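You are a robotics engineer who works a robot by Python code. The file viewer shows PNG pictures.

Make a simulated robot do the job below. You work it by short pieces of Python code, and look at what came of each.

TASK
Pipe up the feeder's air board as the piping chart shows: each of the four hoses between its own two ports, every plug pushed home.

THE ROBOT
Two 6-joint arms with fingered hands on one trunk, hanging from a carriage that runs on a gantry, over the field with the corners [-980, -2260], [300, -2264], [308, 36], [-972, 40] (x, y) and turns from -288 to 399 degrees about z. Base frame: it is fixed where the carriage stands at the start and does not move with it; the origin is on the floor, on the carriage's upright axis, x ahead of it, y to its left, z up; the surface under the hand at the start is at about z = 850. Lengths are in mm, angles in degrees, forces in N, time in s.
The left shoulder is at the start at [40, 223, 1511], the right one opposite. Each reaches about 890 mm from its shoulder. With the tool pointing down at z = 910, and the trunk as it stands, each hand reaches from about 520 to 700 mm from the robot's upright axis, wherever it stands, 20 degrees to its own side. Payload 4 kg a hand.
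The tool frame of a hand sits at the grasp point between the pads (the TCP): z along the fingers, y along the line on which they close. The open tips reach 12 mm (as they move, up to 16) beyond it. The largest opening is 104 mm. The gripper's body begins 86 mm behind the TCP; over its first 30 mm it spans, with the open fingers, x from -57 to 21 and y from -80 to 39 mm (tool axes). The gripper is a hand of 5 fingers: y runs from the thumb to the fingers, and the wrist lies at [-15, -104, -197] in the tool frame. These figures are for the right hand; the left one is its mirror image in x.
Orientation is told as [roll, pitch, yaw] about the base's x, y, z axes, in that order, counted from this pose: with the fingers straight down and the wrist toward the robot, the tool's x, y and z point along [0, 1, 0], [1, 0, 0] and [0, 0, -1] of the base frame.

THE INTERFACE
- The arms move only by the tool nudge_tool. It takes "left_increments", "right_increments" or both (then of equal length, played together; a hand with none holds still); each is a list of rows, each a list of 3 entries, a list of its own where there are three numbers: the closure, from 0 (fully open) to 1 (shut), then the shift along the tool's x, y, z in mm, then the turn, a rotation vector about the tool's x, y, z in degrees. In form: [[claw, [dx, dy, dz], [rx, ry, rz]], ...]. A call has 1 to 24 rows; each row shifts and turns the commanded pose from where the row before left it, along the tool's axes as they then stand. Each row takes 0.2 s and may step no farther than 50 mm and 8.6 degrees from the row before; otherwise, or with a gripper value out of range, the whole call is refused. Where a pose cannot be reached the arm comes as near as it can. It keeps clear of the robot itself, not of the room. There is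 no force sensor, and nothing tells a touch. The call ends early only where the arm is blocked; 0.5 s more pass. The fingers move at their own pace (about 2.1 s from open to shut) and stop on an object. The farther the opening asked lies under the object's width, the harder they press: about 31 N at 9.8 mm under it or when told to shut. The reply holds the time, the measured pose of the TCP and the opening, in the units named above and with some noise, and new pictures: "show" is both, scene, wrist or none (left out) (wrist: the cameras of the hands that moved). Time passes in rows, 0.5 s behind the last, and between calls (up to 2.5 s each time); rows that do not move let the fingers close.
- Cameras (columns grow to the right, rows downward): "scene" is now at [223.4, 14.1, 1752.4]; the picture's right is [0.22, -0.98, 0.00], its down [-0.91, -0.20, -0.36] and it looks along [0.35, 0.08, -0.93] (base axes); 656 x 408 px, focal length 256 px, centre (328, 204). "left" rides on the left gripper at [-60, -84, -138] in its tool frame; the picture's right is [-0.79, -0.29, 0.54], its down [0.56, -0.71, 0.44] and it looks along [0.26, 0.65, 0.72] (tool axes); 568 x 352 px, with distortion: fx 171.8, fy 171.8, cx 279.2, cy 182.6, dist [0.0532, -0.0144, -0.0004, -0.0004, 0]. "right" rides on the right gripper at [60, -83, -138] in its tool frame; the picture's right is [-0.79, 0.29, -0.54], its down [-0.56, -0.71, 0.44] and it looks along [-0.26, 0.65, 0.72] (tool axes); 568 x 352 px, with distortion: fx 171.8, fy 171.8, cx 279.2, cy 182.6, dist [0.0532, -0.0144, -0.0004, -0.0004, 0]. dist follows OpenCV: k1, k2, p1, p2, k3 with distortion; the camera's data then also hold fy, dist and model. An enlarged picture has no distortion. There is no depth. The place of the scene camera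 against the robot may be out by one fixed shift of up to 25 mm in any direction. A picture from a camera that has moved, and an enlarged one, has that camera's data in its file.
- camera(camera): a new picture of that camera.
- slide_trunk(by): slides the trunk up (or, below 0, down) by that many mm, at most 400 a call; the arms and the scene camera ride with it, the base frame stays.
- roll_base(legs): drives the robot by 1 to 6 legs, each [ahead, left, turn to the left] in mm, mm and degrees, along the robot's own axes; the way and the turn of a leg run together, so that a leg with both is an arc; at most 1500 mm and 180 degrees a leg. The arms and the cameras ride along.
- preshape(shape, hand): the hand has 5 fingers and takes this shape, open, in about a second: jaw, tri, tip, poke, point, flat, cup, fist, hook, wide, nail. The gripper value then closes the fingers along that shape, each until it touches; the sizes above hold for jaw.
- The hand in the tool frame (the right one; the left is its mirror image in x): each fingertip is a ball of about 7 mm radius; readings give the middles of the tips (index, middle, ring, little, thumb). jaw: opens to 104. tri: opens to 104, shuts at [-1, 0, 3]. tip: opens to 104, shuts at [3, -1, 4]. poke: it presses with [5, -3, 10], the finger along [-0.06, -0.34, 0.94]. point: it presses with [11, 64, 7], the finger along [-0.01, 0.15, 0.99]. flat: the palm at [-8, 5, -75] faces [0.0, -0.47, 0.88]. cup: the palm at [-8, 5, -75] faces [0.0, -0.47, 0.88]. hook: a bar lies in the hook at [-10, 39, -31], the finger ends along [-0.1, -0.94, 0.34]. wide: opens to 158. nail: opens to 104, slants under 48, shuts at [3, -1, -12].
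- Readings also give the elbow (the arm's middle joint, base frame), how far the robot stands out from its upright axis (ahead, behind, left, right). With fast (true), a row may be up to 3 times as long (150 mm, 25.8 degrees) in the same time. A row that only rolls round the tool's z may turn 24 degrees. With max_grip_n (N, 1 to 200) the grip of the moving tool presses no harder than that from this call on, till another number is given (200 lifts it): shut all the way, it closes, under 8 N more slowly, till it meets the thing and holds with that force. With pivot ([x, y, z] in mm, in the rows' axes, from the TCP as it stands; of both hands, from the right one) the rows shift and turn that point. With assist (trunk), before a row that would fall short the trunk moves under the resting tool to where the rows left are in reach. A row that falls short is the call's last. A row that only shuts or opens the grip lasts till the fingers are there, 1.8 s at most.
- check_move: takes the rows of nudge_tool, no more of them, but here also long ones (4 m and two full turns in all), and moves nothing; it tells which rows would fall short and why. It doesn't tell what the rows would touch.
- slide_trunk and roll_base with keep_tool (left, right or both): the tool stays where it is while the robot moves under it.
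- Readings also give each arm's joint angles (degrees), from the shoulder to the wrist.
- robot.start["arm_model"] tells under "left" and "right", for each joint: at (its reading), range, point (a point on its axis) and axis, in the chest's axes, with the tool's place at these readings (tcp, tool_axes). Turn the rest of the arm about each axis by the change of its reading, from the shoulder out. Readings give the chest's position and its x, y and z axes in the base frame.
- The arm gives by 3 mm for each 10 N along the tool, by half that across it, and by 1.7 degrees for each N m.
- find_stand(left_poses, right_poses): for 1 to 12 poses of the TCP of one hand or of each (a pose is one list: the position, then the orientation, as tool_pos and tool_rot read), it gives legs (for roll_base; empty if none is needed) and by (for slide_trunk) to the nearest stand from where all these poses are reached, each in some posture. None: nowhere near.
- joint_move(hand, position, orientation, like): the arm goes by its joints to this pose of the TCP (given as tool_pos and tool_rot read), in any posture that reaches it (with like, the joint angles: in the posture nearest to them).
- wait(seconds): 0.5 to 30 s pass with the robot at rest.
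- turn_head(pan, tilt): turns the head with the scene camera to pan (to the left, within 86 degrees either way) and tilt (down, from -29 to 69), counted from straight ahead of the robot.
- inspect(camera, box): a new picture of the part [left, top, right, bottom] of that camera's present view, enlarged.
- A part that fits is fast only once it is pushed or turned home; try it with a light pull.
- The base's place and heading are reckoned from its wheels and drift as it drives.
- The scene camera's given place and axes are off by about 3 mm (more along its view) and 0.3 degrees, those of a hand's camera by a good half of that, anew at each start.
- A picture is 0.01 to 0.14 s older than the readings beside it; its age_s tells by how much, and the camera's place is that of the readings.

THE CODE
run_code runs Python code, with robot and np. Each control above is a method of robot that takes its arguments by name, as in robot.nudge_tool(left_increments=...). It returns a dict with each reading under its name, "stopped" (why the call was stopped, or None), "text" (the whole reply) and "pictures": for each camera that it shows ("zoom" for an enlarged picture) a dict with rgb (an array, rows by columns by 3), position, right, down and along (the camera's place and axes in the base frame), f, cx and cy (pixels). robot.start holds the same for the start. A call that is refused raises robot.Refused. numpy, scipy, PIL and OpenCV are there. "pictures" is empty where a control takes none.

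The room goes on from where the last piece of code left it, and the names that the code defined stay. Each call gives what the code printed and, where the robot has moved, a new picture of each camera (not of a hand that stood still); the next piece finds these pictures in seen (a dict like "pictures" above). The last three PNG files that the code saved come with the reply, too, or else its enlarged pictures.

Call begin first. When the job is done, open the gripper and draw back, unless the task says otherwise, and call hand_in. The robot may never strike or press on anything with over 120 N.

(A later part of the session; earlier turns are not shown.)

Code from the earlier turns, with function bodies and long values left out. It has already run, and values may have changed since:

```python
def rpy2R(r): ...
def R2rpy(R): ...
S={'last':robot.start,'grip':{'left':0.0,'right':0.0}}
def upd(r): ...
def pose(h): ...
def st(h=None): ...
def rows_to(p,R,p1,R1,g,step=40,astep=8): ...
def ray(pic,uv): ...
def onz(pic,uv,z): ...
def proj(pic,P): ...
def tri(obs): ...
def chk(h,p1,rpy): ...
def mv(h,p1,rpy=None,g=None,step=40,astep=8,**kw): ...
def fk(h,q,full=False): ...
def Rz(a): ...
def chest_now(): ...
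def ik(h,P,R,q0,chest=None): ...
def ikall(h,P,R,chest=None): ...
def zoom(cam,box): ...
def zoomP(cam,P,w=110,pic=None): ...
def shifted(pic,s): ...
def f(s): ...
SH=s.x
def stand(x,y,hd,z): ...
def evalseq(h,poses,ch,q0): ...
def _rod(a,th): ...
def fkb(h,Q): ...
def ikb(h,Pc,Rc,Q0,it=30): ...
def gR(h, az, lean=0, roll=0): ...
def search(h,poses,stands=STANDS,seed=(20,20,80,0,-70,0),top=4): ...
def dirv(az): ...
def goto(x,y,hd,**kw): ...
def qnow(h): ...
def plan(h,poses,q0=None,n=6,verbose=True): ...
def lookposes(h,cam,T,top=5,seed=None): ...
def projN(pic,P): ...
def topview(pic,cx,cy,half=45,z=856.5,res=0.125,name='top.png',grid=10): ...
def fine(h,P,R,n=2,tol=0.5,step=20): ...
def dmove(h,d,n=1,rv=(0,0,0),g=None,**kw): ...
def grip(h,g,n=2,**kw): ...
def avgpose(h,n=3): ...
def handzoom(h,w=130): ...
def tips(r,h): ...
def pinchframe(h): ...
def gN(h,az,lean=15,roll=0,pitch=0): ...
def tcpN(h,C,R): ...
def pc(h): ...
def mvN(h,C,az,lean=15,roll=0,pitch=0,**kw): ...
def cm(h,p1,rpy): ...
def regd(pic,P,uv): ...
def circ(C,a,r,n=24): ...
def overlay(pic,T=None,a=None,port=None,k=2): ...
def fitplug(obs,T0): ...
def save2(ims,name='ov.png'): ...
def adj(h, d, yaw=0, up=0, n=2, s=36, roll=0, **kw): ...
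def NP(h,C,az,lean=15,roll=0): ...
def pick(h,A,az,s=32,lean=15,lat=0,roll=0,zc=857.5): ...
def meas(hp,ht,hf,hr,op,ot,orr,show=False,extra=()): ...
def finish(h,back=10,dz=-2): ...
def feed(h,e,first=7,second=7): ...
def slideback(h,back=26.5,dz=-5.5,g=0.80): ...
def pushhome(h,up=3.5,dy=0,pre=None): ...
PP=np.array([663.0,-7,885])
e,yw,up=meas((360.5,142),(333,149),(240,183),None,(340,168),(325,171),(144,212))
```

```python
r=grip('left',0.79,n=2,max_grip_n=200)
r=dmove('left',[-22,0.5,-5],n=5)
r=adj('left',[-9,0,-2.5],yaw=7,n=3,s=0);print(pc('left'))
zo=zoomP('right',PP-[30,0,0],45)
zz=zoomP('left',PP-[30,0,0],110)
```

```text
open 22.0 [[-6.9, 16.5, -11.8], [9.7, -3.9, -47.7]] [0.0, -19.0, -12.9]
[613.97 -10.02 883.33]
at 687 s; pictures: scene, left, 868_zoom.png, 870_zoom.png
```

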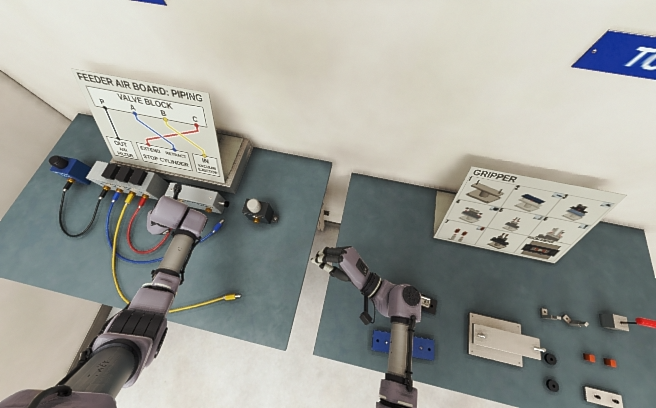

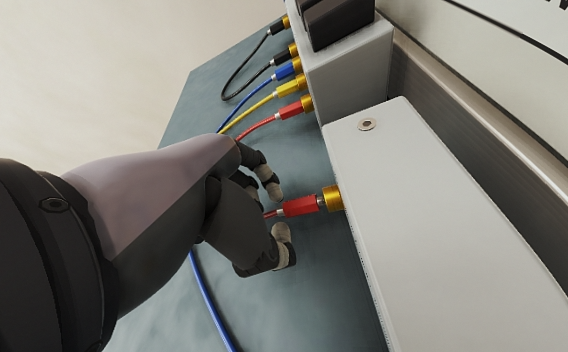

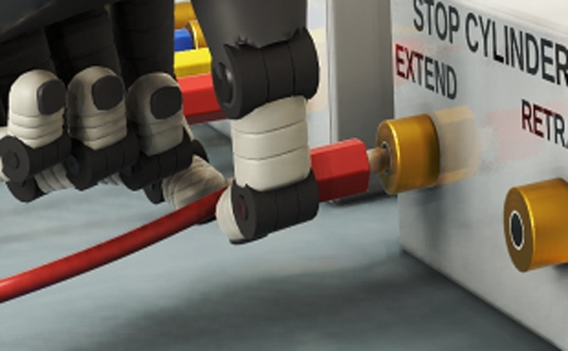

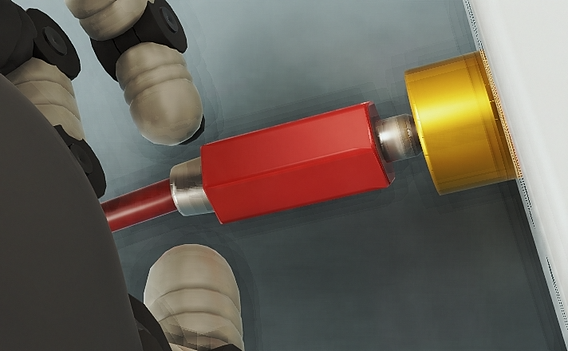

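```python
zz,zo=pushhome('left',up=3.0)
```

```text
open 0.0 [[-6.5, 4.8, -11.1], [9.3, -3.2, -52.9]] [-1.8, -10.9, -13.0]
z 870.4 open 0.0 idx [-6.5, 4.8, -11.1] mid [9.3, -3.2, -52.9] th [-1.8, -10.9, -13.0] [612.89  -9.07 883.33]
open 0.2 [[-6.1, 4.4, -12.1], [10.2, -1.6, -58.7]] [-1.8, -10.9, -13.0]
z 872.9 open 0.2 idx [-6.1, 4.4, -12.1] mid [10.2, -1.6, -58.7] th [-1.8, -10.9, -13.0] [614.32  -9.06 885.83]
z 874.2 open 0.3 idx [-6.1, 4.4, -12.1] mid [10.2, -1.6, -58.7] th [-1.6, -9.6, -12.7] [617.6   -8.21 887.11]
z 873.6 open 0.4 idx [-6.1, 4.4, -12.1] mid [10.2, -1.6, -58.7] th [-1.6, -9.6, -12.7] [622.64  -9.67 886.51]
at 695 s; pictures: scene, left, 876_zoom.png, 880_zoom.png, 882_zoom.png
```

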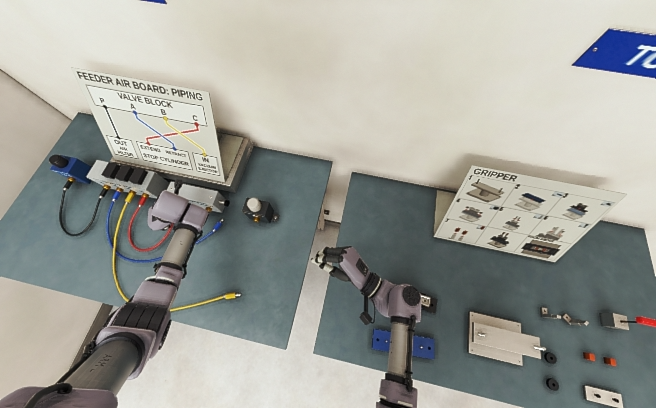

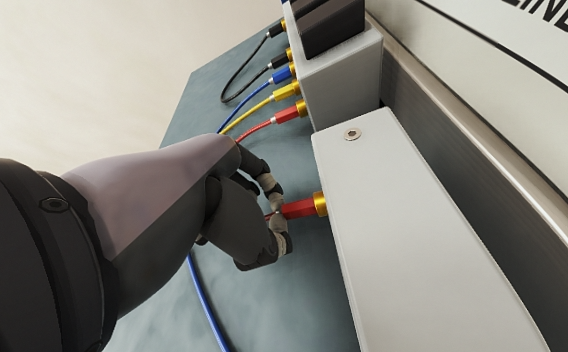

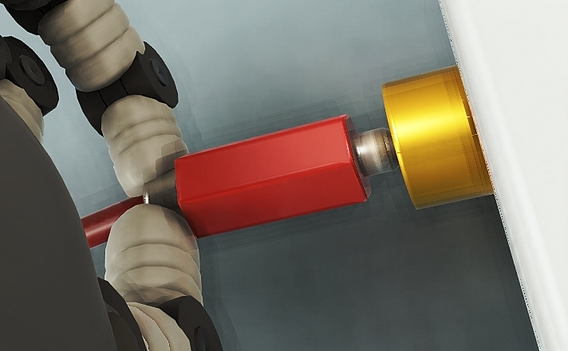

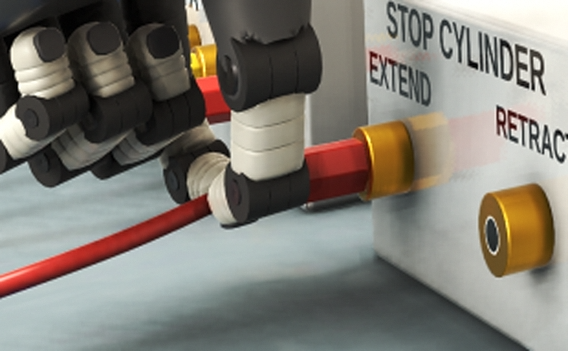

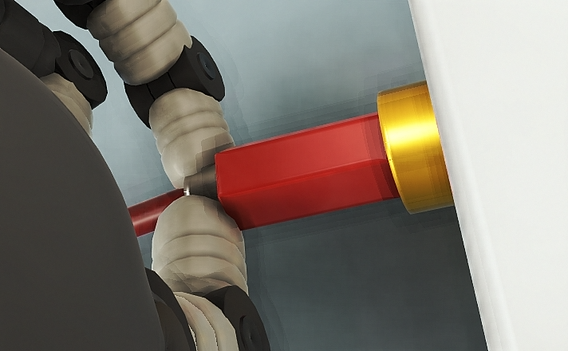

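```python
zz=finish('left',back=9)
r=mvN('left',[585,-110,950],-20,12,step=25)
pic=robot.camera(camera='left')['pictures']['left']
zz=zoomP('left',[630,-148,857],130)
topview(zz,630,-148,half=50,res=0.14)
```

```text
z 874.2 open 0.3 idx [-6.1, 4.4, -12.1] mid [10.2, -1.6, -58.7] th [-1.6, -9.6, -12.7] [621.28  -9.22 887.13]
open 0.1 [[-6.3, 4.7, -11.0], [10.2, -1.6, -58.7]] [-1.3, -10.3, -12.3]
z 874.9 open 0.1 idx [-6.3, 4.7, -11.0] mid [9.7, -1.9, -57.3] th [-1.3, -12.5, -12.2] [618.13  -7.41 887.84]
open 24.6 [[-8.5, 19.0, -12.5], [10.2, -3.7, -47.4]] [-0.5, -21.3, -12.5]
z 920.0 open 24.6 idx [-8.5, 19.0, -12.5] mid [10.2, -3.7, -47.4] th [-0.5, -21.3, -12.5] [606.48  -9.7  932.93]
at 706 s; pictures: scene, left, top.png
```

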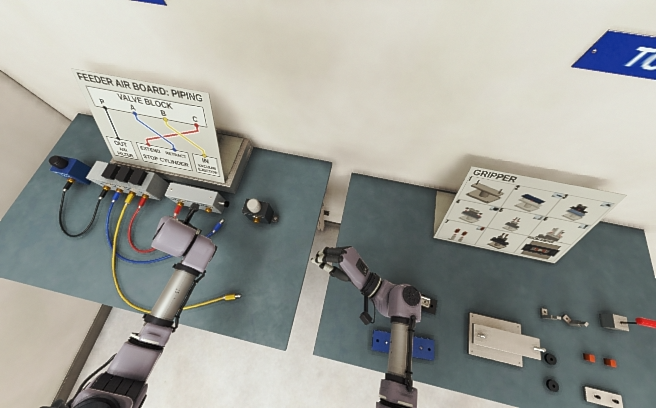

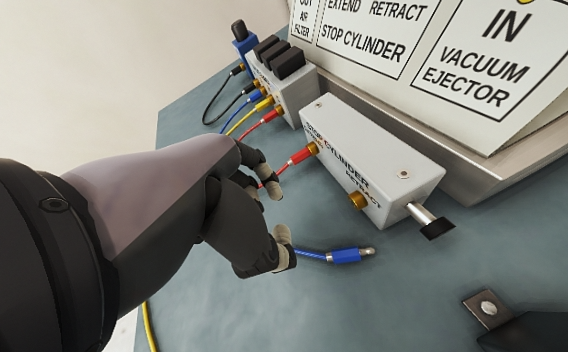

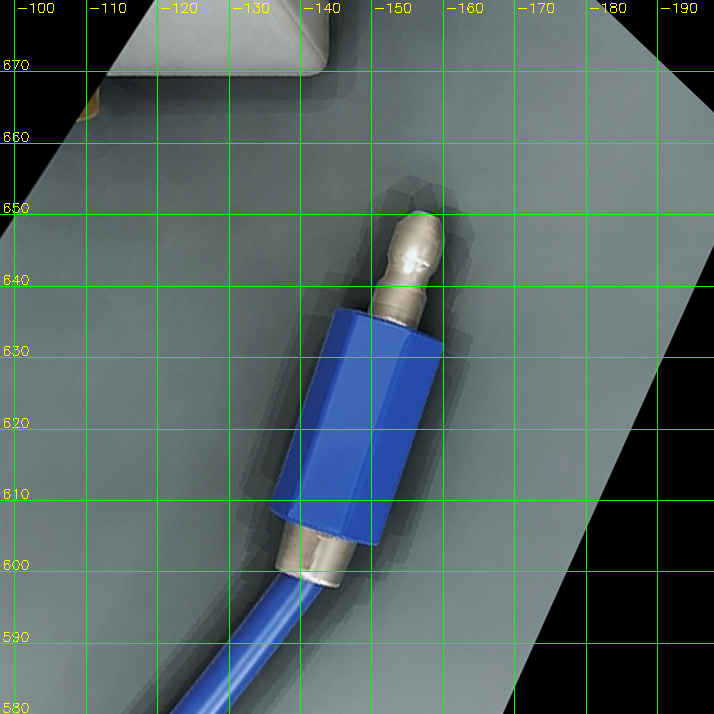

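```python
A=np.array([650.3,-157.7,856.7]);az=-18.3;C=A-33*dirv(az)
m=plan('left',[NP('left',[C[0]-5,C[1],902],az,12),NP('left',[C[0],C[1],858],az,12),NP('left',[600,-112,885],0,12),NP('left',[645,-112,885],0,12)])
r=mvN('left',[C[0]-3,C[1],905],az,12,step=20,g=0.75)
zz=pick('left',A,az,s=33,lean=12,lat=0.5)
if 5<S['last']['left_opening']<11:
    r=grip('left',1.0,n=2,max_grip_n=16)
    r=mvN('left',[600,-135,888],-10,12,step=10,astep=4)
    r=mvN('left',[605,-113,887],0,12,step=10,astep=4);print(tips(r,'left'),pc('left'))
    PP=np.array([662.8,-111.8,885])
    zo=zoomP('right',PP-[35,0,0],62)
    zz=zoomP('left',PP-[28,0,0],120)
```

```text
plan [ 612.9  -145.63  888.99] [ -9.  13.  86. -22. -69. 101.] margin 36.3 elbow [ 252. -299. 1144.] wrist [ 555. -236. 1085.]
  plan [ 617.9  -145.63  844.99] [ -5.  12.  74. -26. -61. 105.] margin 34.6 elbow [ 271. -309. 1142.] wrist [ 560. -236. 1041.]
  plan [ 598.45 -110.71  871.99] [ -5.  15.  78. -21. -75. 117.] margin 35.0 elbow [ 276. -290. 1146.] wrist [ 572. -215. 1068.]
  plan [ 643.45 -110.71  871.99] [  4.  13.  69. -23. -74. 116.] margin 36.5 elbow [ 324. -298. 1148.] wrist [ 617. -215. 1068.]
[ 617.91 -146.48  865.91]
[ 619.99 -146.08  857.32]
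open 14.1 [[-7.4, 11.8, -13.2], [9.6, -3.4, -49.4]] [-0.7, -16.2, -13.3]
z 844.3 open 14.1 idx [-7.4, 11.8, -13.2] mid [9.6, -3.4, -49.4] th [-0.7, -16.2, -13.3] [ 618.32 -147.58  857.3 ]
z 866.8 open 11.1 idx [-6.9, 10.3, -11.7] mid [9.4, -2.7, -54.5] th [-1.2, -15.5, -13.4]
open 9.9 [[-6.7, 9.5, -12.7], [9.5, -2.5, -56.6]] [-0.6, -14.6, -12.8]
z 866.6 open 9.9 idx [-6.7, 9.5, -12.7] mid [9.5, -2.5, -56.6] th [-0.6, -14.6, -12.8]
open 9.1 [[-7.2, 9.0, -11.6], [10.0, -1.3, -58.2]] [0.0, -13.9, -12.4]
z 873.4 open 8.8 idx [-7.2, 9.0, -11.6] mid [9.7, -2.0, -58.7] th [0.0, -13.9, -12.4] [ 604.37 -115.22  886.4 ]
at 719 s; pictures: scene, left, 908_zoom.png, 913_zoom.png, 915_zoom.png
```

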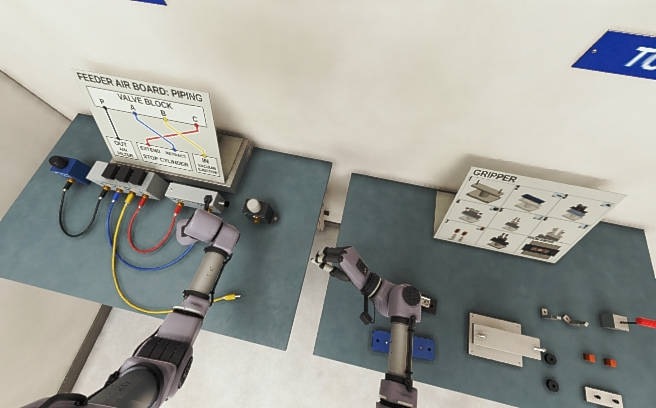

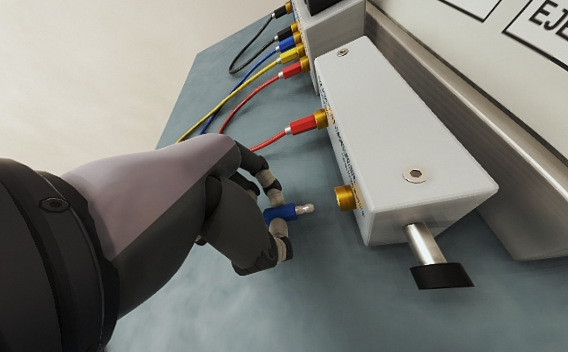

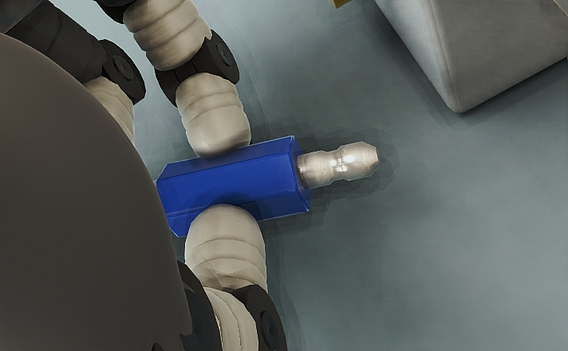

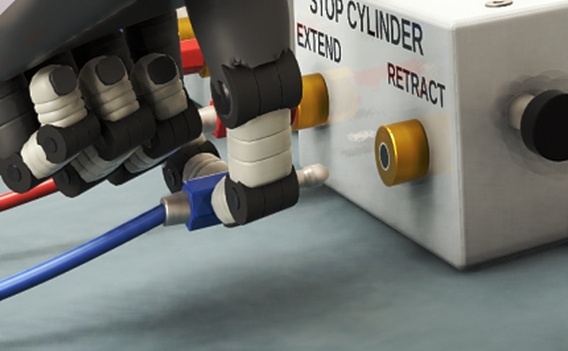

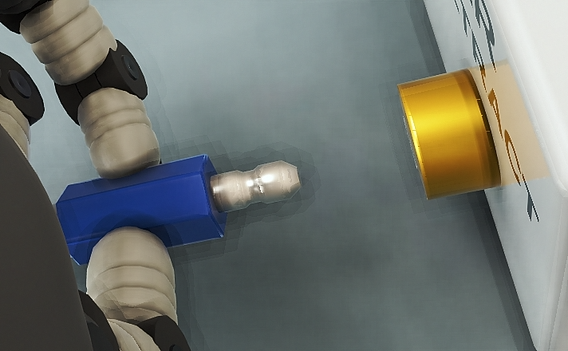

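```python
e,yw,up=meas((413.5,141.5),(298,175),(217,193),(70,226),(384,156),(327,172),(164,211))
if np.hypot(e[1],e[2])<7:
    r=adj('left',[-e[0]-5,-e[1]*0.8,-e[2]*0.8],yaw=-yw*0.7,up=-up*0.7,n=5,s=34);print(pc('left'))
    zo=zoomP('right',PP-[18,0,0],52)
    zz=zoomP('left',PP-[18,0,0],100)
```

```text
tip [ 642.21 -113.29  884.41] yaw 0.7 up 0.1 res [ 0.6 -0.2 -0.9  0.1 -0.8 -0.3  0.3  0.2  0.7  0.4]
rel [-20.59  -1.49  -0.59]
[ 620.85 -113.29  888.11]
at 722 s; pictures: scene, left, 919_zoom.png, 921_zoom.png
```

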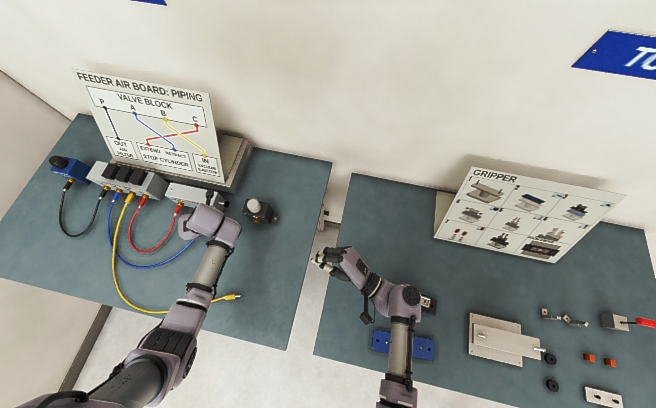

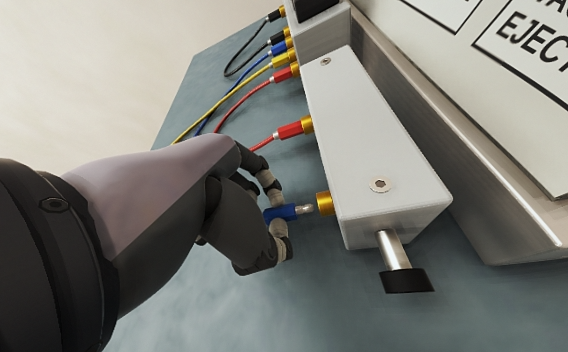

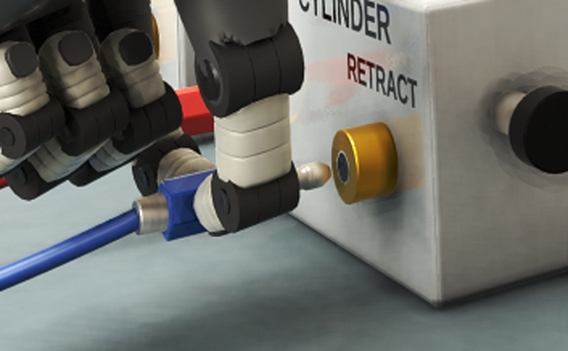

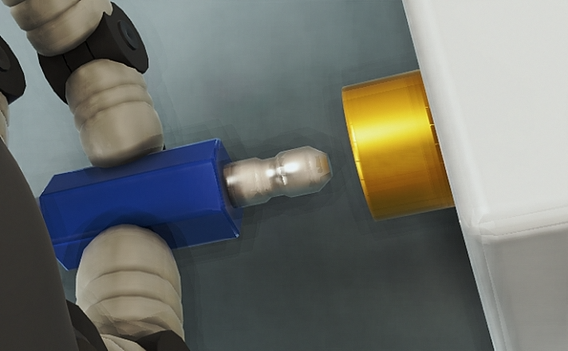

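```python
e,yw,up=meas((358,154),(328,166),(230,187),(58,222),(343,167),(328,172),(136,217))
if np.hypot(e[1],e[2])<2.2:
    r=grip('left',1.0,n=2,max_grip_n=20)
    zz,zo=feed('left',e*[1,0.8,0.8],7,7)
```

```text
tip [ 658.31 -112.63  884.67] yaw -0.6 up 0.4 res [ 0.8 -0.  -0.5 -0.3 -1.7 -0.3  0.6  0.2  1.   0.8]
rel [-4.49 -0.83 -0.33]
open 8.9 [[-7.0, 8.6, -12.8], [9.7, -2.0, -58.7]] [1.0, -14.2, -13.1]
z 874.0 open 8.0 idx [-7.0, 8.8, -10.8] mid [9.7, -2.0, -58.7] th [1.7, -13.3, -12.7] [ 630.99 -112.48  887.  ]
z 872.4 open 7.5 idx [-7.0, 8.8, -10.8] mid [9.7, -2.0, -58.7] th [0.7, -13.0, -14.5] [ 636.89 -111.58  885.4 ]
at 729 s; pictures: scene, left, 927_zoom.png, 930_zoom.png, 932_zoom.png
```

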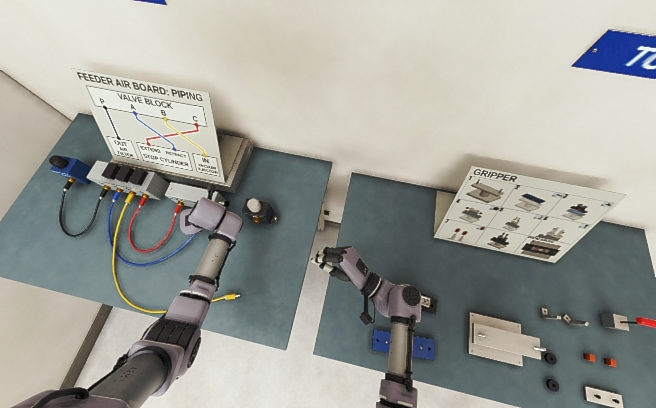

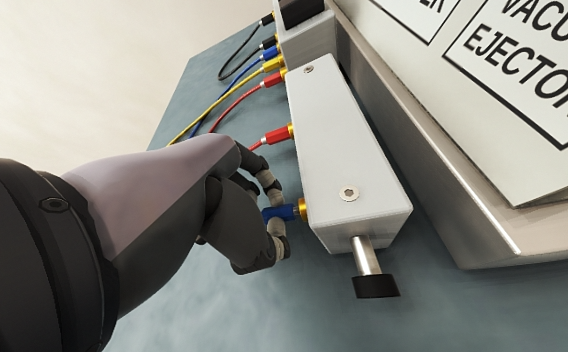

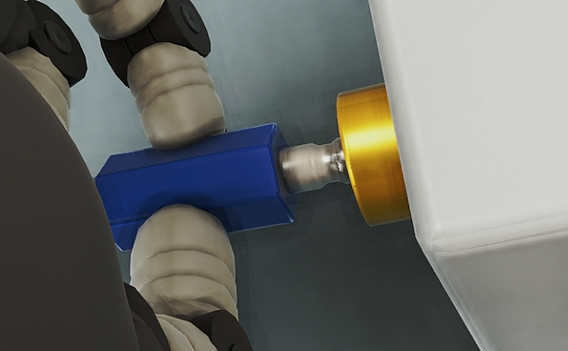

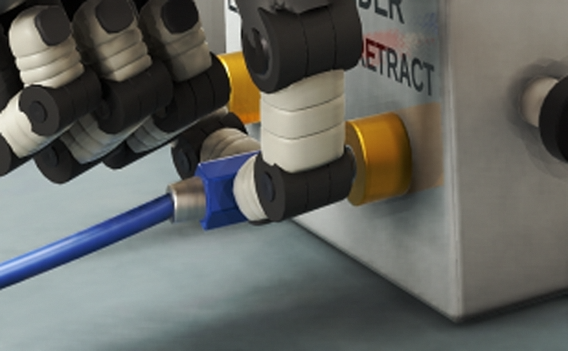

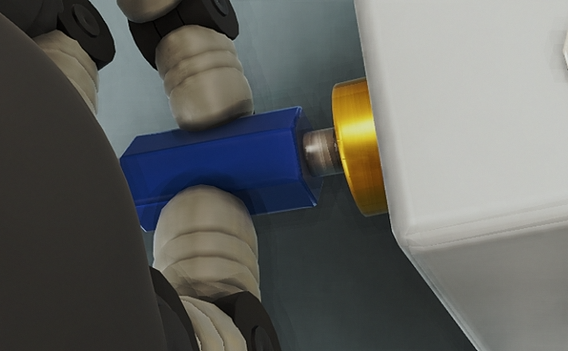

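```python
zz,zo=slideback('left',back=26,dz=-4.5)
```

```text
open 22.0 [[-6.6, 17.3, -12.5], [9.9, -4.5, -48.5]] [0.1, -19.0, -13.3]
z 870.2 open 22.0 idx [-6.6, 17.3, -12.5] mid [10.3, -3.1, -47.0] th [0.1, -19.0, -13.3] [ 613.47 -112.39  883.2 ]
at 735 s; pictures: scene, left, 937_zoom.png, 939_zoom.png
```

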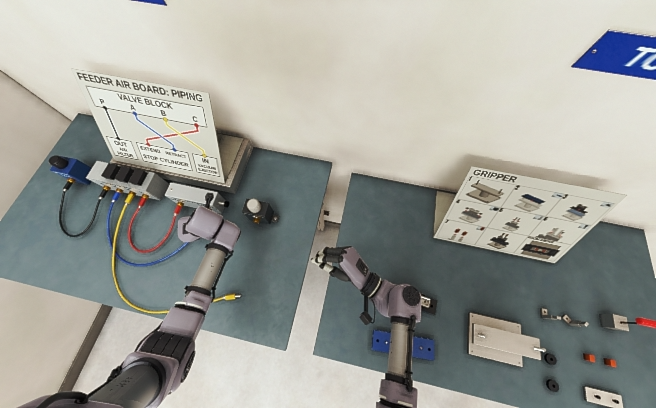

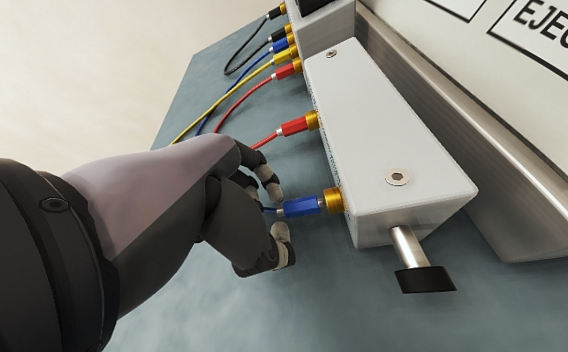

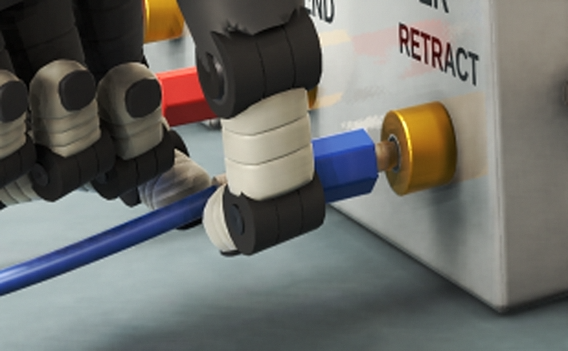

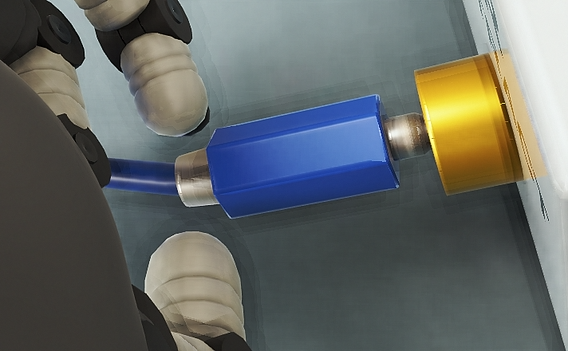

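```python
zz,zo=pushhome('left',up=3.0)
```

```text
open 1.4 [[-5.7, 4.8, -10.4], [10.4, -3.5, -52.7]] [-0.9, -11.2, -12.6]
z 870.0 open 1.4 idx [-5.7, 4.8, -10.4] mid [10.4, -3.5, -52.7] th [-0.9, -11.2, -12.6] [ 613.37 -112.49  883.  ]
open 0.8 [[-6.6, 3.8, -12.0], [9.8, -1.9, -57.8]] [-0.9, -11.2, -12.6]
z 872.5 open 0.8 idx [-6.6, 3.8, -12.0] mid [10.1, -1.8, -59.5] th [-0.9, -11.2, -12.6] [ 614.07 -111.89  885.5 ]
z 873.8 open 1.5 idx [-6.6, 3.8, -12.0] mid [10.1, -1.8, -59.5] th [-0.9, -11.2, -12.6] [ 616.29 -112.28  886.8 ]
z 873.8 open 1.5 idx [-6.6, 3.8, -12.0] mid [10.1, -1.8, -59.5] th [-0.9, -11.2, -12.6] [ 622.35 -112.01  886.79]
at 744 s; pictures: scene, left, 945_zoom.png, 949_zoom.png, 951_zoom.png
```

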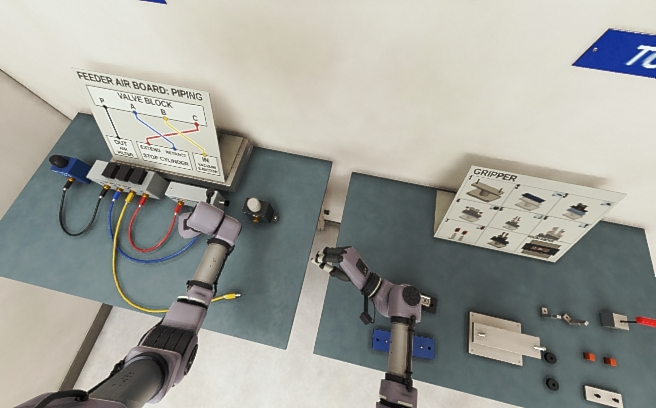

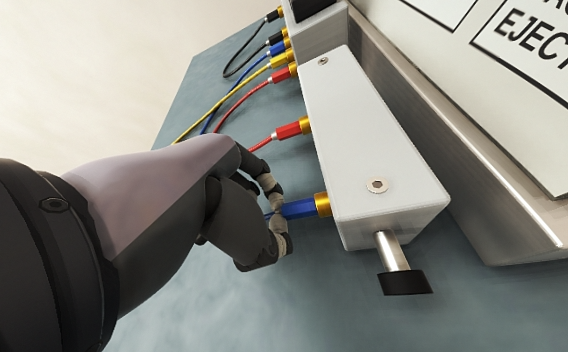

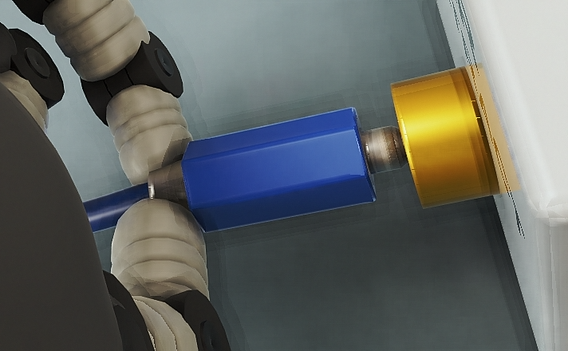

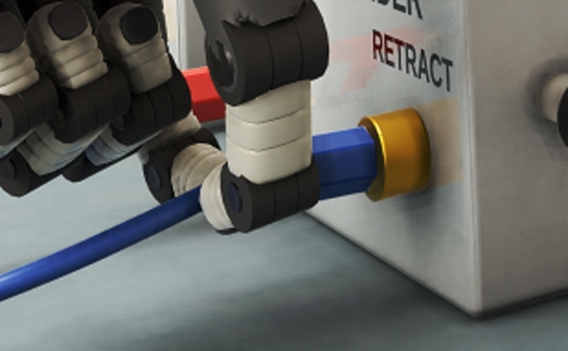

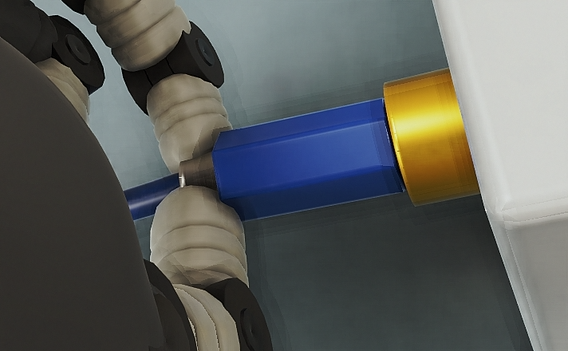

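```python
zz=finish('left',back=9)
r=mvN('left',[560,-90,990],-10,12)
zs=zoomP('scene',[500,-280,857],150)
ST=np.array([(x,y,hd,z) for x in (50,100,150,200) for y in (-620,-680,-740,-800) for hd in (-20,-10,0) for z in (1400,1480)],float)
M,QS=search('left',[NP('left',[648,-285,885],0,12),NP('left',[560,-285,900],-10,12),NP('left',[415,-272,905],-72,12),NP('left',[415,-272,858],-72,12)],ST,top=8)
```

```text
z 874.1 open 1.1 idx [-6.6, 3.8, -12.0] mid [10.1, -1.8, -59.5] th [-0.9, -11.2, -12.6] [ 620.56 -112.11  887.1 ]
open 0.3 [[-5.9, 4.8, -11.2], [10.1, -1.8, -59.5]] [-0.9, -12.1, -12.6]
z 875.8 open 0.1 idx [-5.9, 4.8, -11.2] mid [9.5, -2.6, -56.7] th [-1.4, -11.6, -11.6] [ 616.93 -110.32  888.8 ]
open 25.3 [[-8.0, 19.5, -11.8], [10.0, -4.6, -47.4]] [0.3, -20.3, -12.6]
z 919.7 open 25.6 idx [-7.8, 17.1, -12.4] mid [10.0, -4.6, -47.4] th [0.3, -20.3, -12.6] [ 606.56 -112.24  932.7 ]
    [  50. -740.    0. 1400.] 29.8 [[40, 7, 32, -31, -71, 116], [15, 10, 74, -25, -82, 100], [-28, 42, 108, 14, -47, 62], [-23, 34, 100, 13, -43, 54]]
    [  50. -620.  -10. 1480.] 26.8 [[33, 5, 29, -33, -70, 131], [7, 5, 70, -31, -78, 116], [-31, 20, 103, -9, -43, 68], [-27, 17, 92, -11, -36, 67]]
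    [ 150. -740.    0. 1480.] 26.6 [[20, 8, 49, -30, -70, 118], [-1, 11, 79, -25, -73, 107], [-39, 36, 100, 2, -29, 67], [-33, 29, 90, 5, -24, 57]]
    [ 150. -800.    0. 1480.] 26.5 [[23, 13, 42, -26, -64, 116], [0, 18, 74, -18, -69, 106], [-40, 43, 93, 10, -22, 67], [-32, 36, 83, 17, -20, 52]]
    [ 100. -620.  -10. 1480.] 26.4 [[19, 5, 51, -32, -78, 127], [-1, 4, 80, -31, -80, 116], [-40, 20, 106, -13, -39, 73], [-35, 17, 95, -17, -32, 73]]
    [ 100. -740.    0. 1400.] 25.2 [[26, 8, 54, -28, -80, 111], [6, 12, 85, -23, -85, 100], [-41, 49, 112, 7, -40, 76], [-34, 38, 104, 9, -38, 63]]
    [ 150. -680.    0. 1480.] 24.9 [[18, 2, 52, -35, -73, 120], [-2, 3, 81, -33, -75, 108], [-38, 25, 105, -3, -35, 61], [-33, 21, 95, -4, -29, 57]]
    [ 100. -680.    0. 1400.] 24.9 [[25, 2, 57, -34, -83, 113], [6, 3, 87, -31, -86, 100], [-36, 34, 118, 3, -50, 64], [-32, 27, 109, 2, -45, 58]]
at 754 s; pictures: scene, left, 957_zoom.png, 961_zoom.png, 964_zoom.png
```

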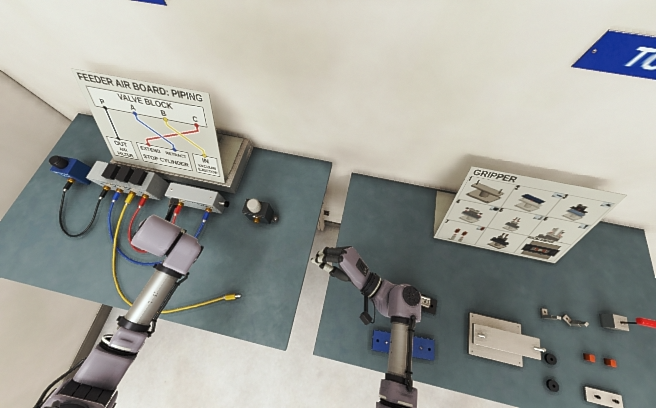

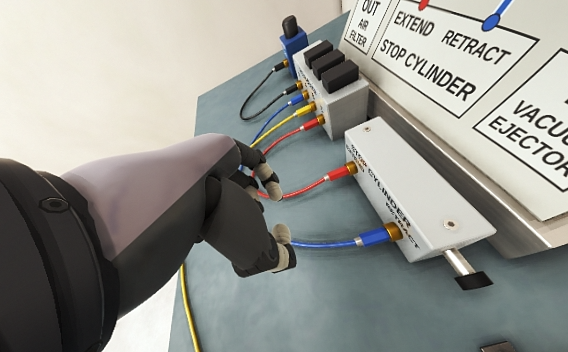

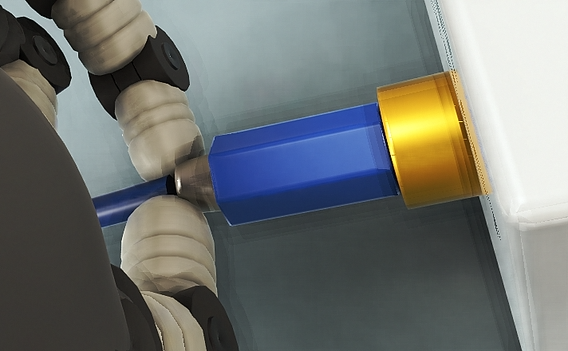

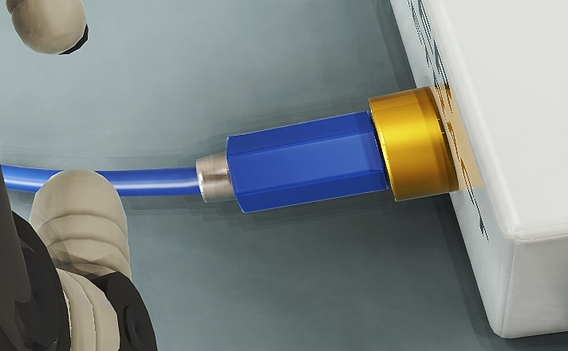

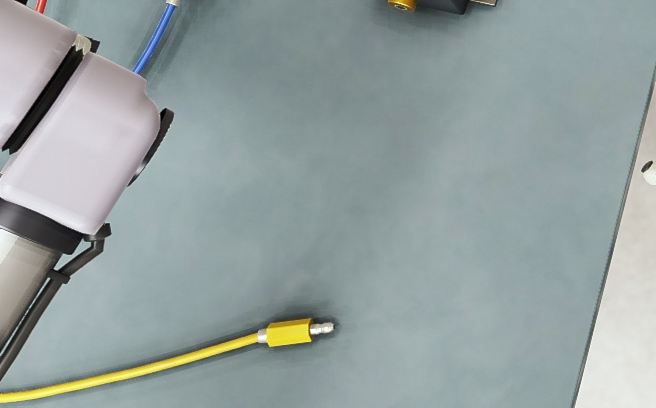

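```python
z_=shifted(zs,SH)
A=onz(z_,(334,327),856.7);B=onz(z_,(259,337),856.7);d=A-B;az=np.degrees(np.arctan2(d[1],d[0]));print(A,B,az)
C=A-33*dirv(az)
r=goto(150,-740,0)
m=plan('left',[NP('left',[450,-260,950],-50,12),NP('left',list(C[:2]-6*dirv(az)[:2])+[902],az,12),NP('left',[C[0],C[1],858],az,12),NP('left',[520,-290,895],-25,12),NP('left',[645,-285,885],0,12)])
if m>5:
    r=mvN('left',[450,-260,950],-50,12,g=0.75);r=mvN('left',list(C[:2]-6*dirv(az)[:2])+[902],az,12,step=20)
    zz=zoomP('left',C+8*dirv(az),130)
    topview(zz,C[0],C[1],half=45)
```

```text
[ 424.64 -302.79  856.7 ] [ 406.46 -252.19  856.7 ] -70.23957159300532
left [476.9, -228.3, 976.5] [-11.7, 3.4, 95.7] open 25.6 J [-20.1, 30.4, 0.0, 107.3, -6.9, -85.0, 112.0] elb [118.9, -343.0, 1189.3]
right [474.6, -665.4, 1013.0] [58.1, -46.1, 23.6] open 0.0 J [-15.3, -11.4, 0.0, 95.2, 91.5, -70.0, -67.6] elb [128.2, -895.1, 1144.2]
base [152.1, -743.5, 0.0] chest [149.7, -741.5, 1480.7] t 757.2
  plan [ 449.99 -257.99  936.99] [-35.  36. 107.  -5. -50.  89.] margin 30.7 elbow [  54. -317. 1236.] wrist [ 353. -305. 1133.]
  plan [ 412.14 -264.2   888.99] [-40.  36.  98.   1. -28.  70.] margin 26.4 elbow [  36. -317. 1247.] wrist [ 305. -274. 1085.]
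  plan [ 414.17 -269.84  844.99] [-33.  29.  89.   2. -24.  61.] margin 27.5 elbow [  50. -352. 1212.] wrist [ 307. -280. 1041.]
  plan [ 519.14 -288.18  881.99] [-12.  14.  87. -21. -63.  97.] margin 35.2 elbow [ 150. -433. 1148.] wrist [ 451. -372. 1078.]
  plan [ 643.45 -283.71  871.99] [ 19.   8.  50. -30. -70. 118.] margin 31.2 elbow [ 331. -470. 1169.] wrist [ 617. -388. 1068.]
at 761 s; pictures: scene, right, left, top.png
```

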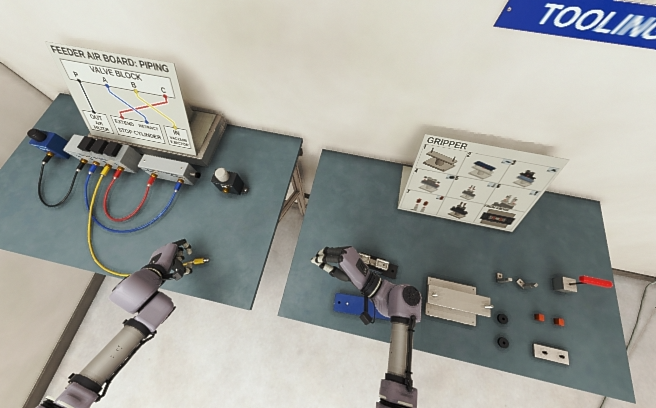

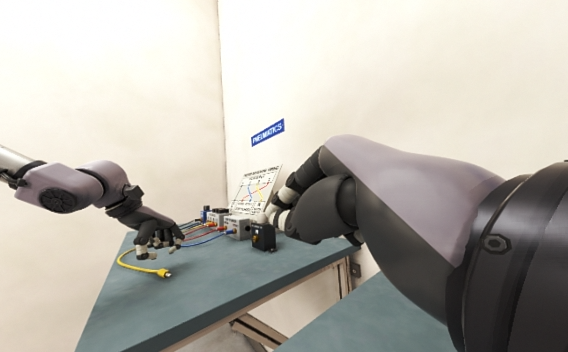

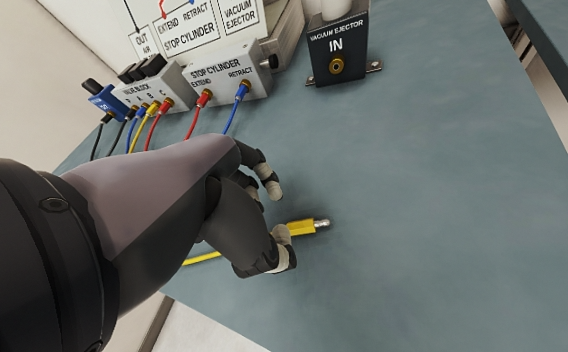

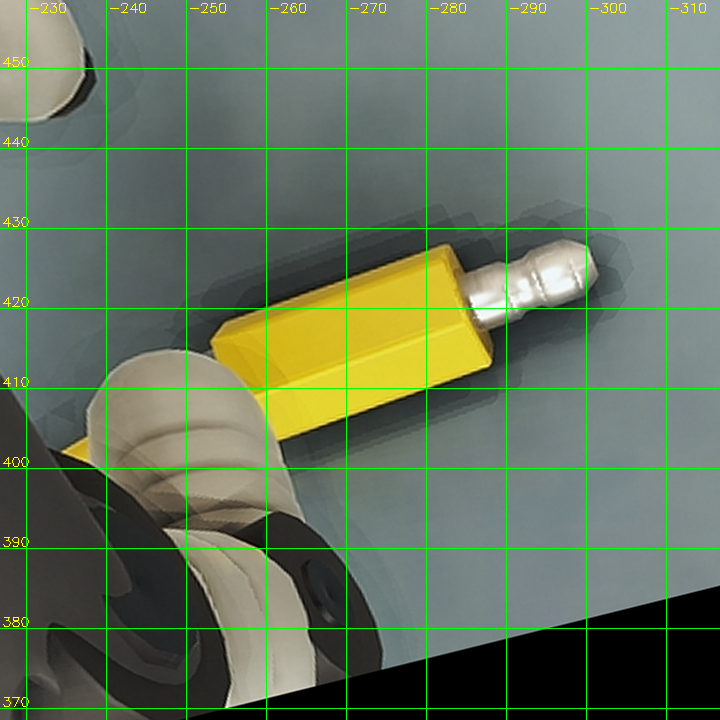

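```python
A=np.array([425.8,-300.8,856.7]);az=-71
zz=pick('left',A,az,s=33,lean=12,lat=0.5)
if 5<S['last']['left_opening']<11.5:
    r=grip('left',1.0,n=2,max_grip_n=16)
    r=mvN('left',[470,-300,890],-40,12,step=12,astep=4)
    r=mvN('left',[550,-295,890],-10,12,step=12,astep=4)
    r=mvN('left',[604,-286,887],0,12,step=10,astep=4);print(tips(r,'left'),pc('left'))
    if cm('right',[570,-660,1005],[58,-46,24]): r=mv('right',[570,-660,1005],[58,-46,24],step=20)
    PP=np.array([662.2,-285.2,885])
    zo=zoomP('right',PP-[35,0,0],62)
    zz=zoomP('left',PP-[28,0,0],120)
```

```text
[ 416.36 -270.9   864.5 ]
[ 414.76 -269.    857.6 ]
open 10.5 [[-7.4, 9.5, -11.8], [11.3, -3.5, -56.3]] [-0.4, -15.8, -13.1]
z 844.8 open 10.5 idx [-7.4, 9.5, -11.8] mid [11.3, -3.5, -56.3] th [-0.4, -15.8, -13.1] [ 414.86 -269.    857.8 ]
z 868.8 open 9.4 idx [-7.2, 8.7, -11.8] mid [9.8, -3.1, -57.1] th [-0.2, -15.1, -13.3]
open 7.5 [[-7.2, 8.7, -11.8], [9.7, -3.4, -58.5]] [0.0, -14.7, -13.5]
z 868.8 open 7.5 idx [-7.2, 8.7, -11.8] mid [9.7, -3.4, -58.5] th [0.0, -14.7, -13.5]
open 6.4 [[-7.2, 8.7, -11.8], [9.7, -3.4, -58.5]] [0.0, -14.5, -11.7]
z 874.7 open 6.4 idx [-7.2, 8.7, -11.8] mid [9.7, -3.4, -58.5] th [0.6, -13.9, -13.1] [ 604.7  -287.18  887.71]
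every row is in reach
at 779 s; pictures: scene, right, left, 981_zoom.png, 989_zoom.png, 991_zoom.png
```

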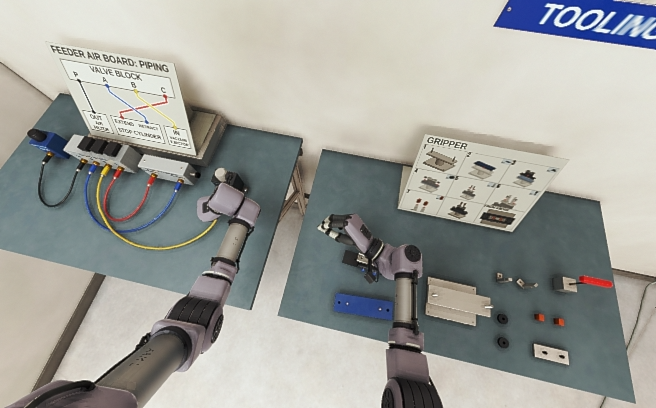

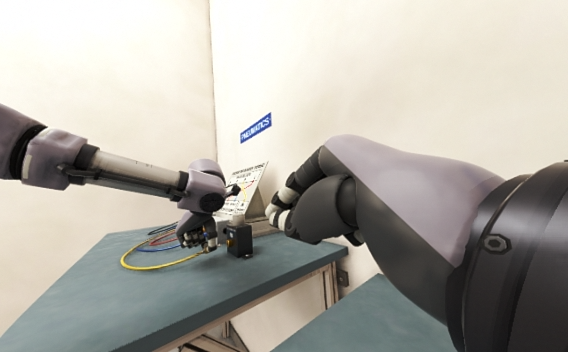

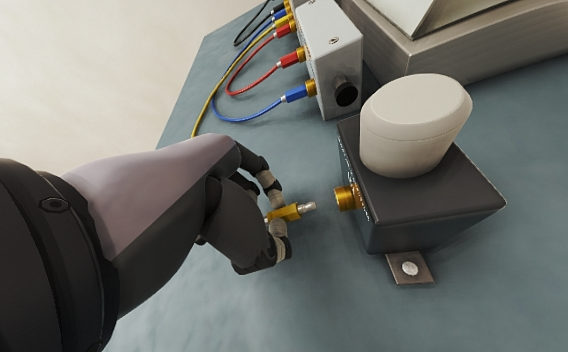

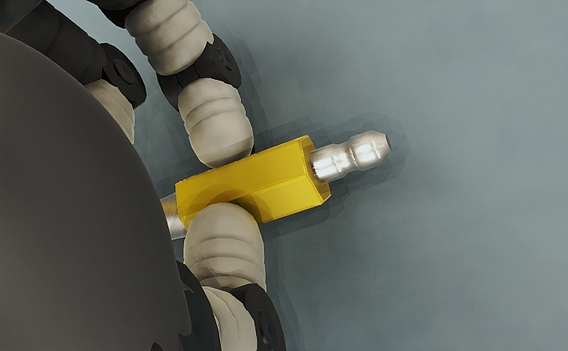

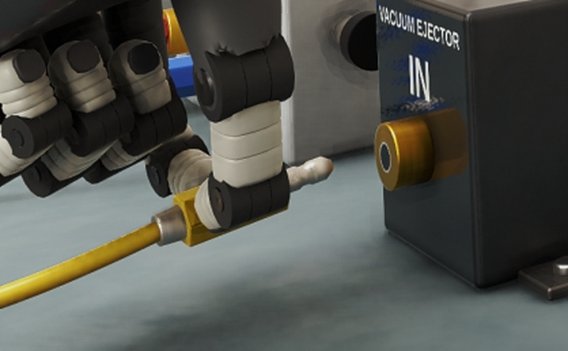

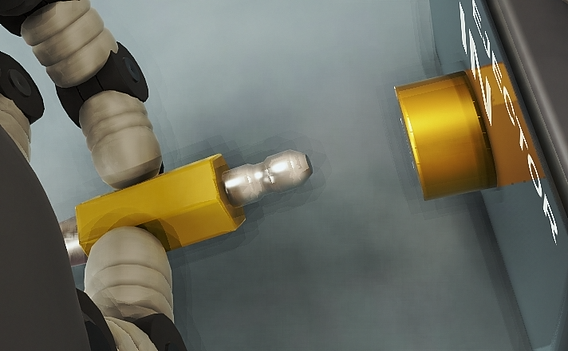

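```python
e,yw,up=meas((409.5,143.5),(308,164),(229,189),(86,232),(385,157),(330,165),(157,232),show=True)
```

```text
tip [ 644.04 -285.78  886.62] yaw 2.7 up 7.2 res [-0.1  0.1 -0.9  0.2  1.6  0.1 -0.2  0.1 -0.3 -0.6]
rel [-18.16  -0.58   1.62]
at 779 s; pictures: ov.png
```

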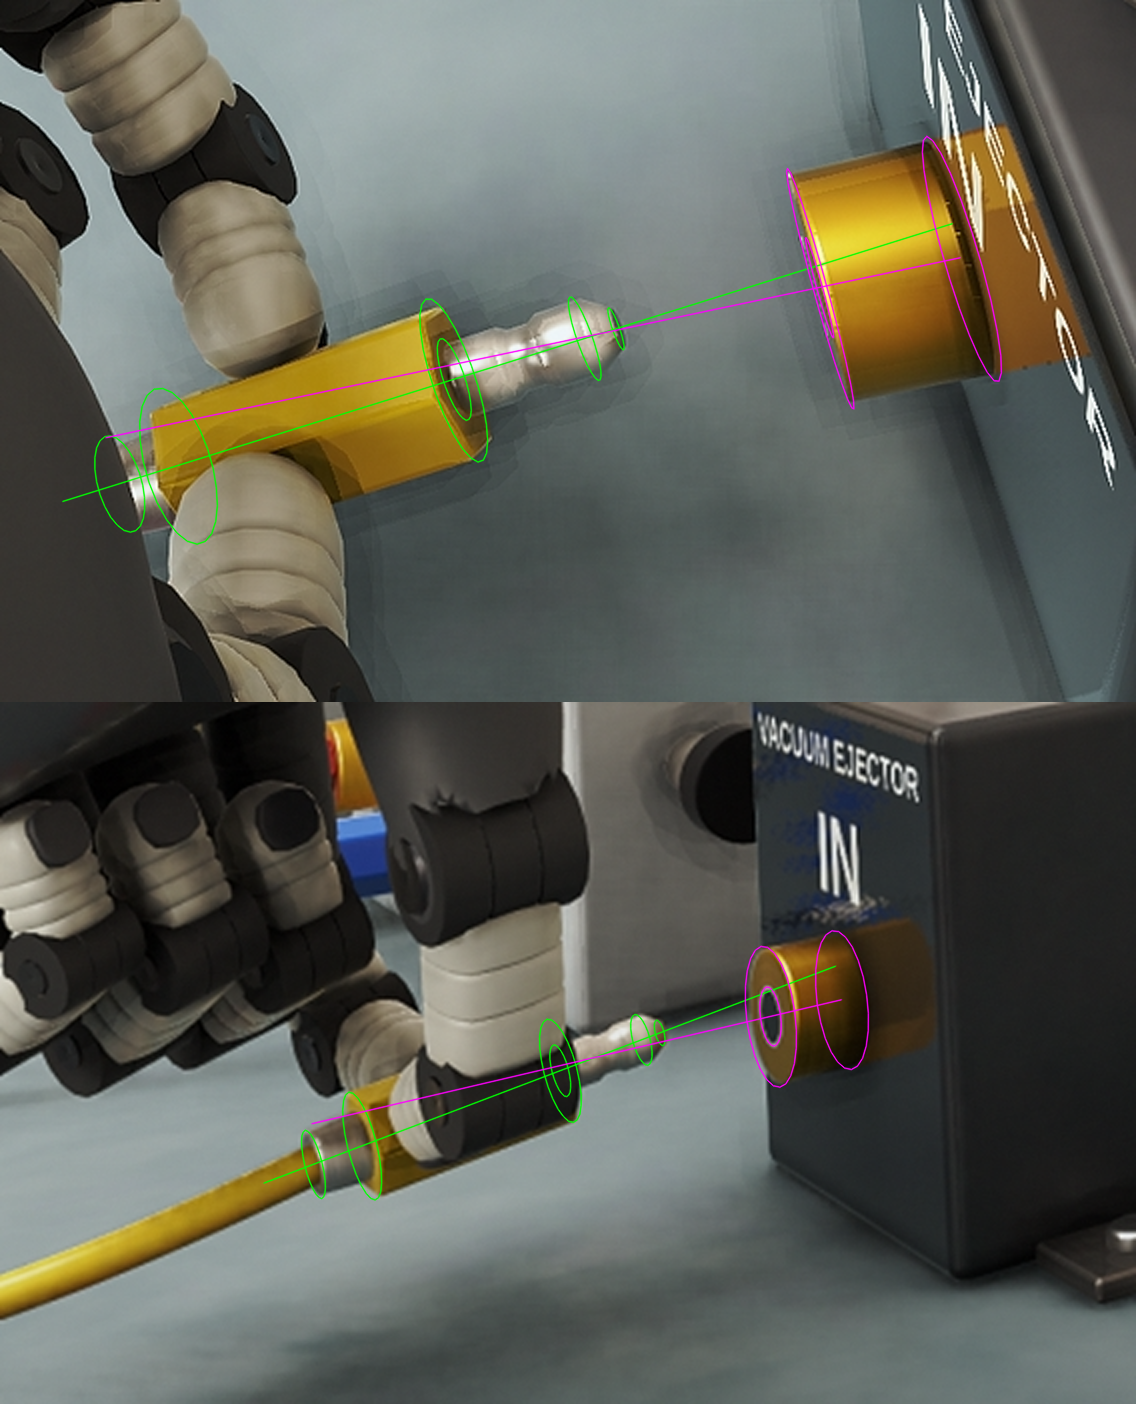

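```python
r=adj('left',[-e[0]-5,-e[1]*0.8,-e[2]*0.5],yaw=-yw*0.7,up=-5.5,n=5,s=37);print(pc('left'))
zo=zoomP('right',PP-[18,0,0],52)
zz=zoomP('left',PP-[18,0,0],100)
```

```text
[ 617.61 -285.25  890.41]
at 783 s; pictures: scene, left, 995_zoom.png, 997_zoom.png
```

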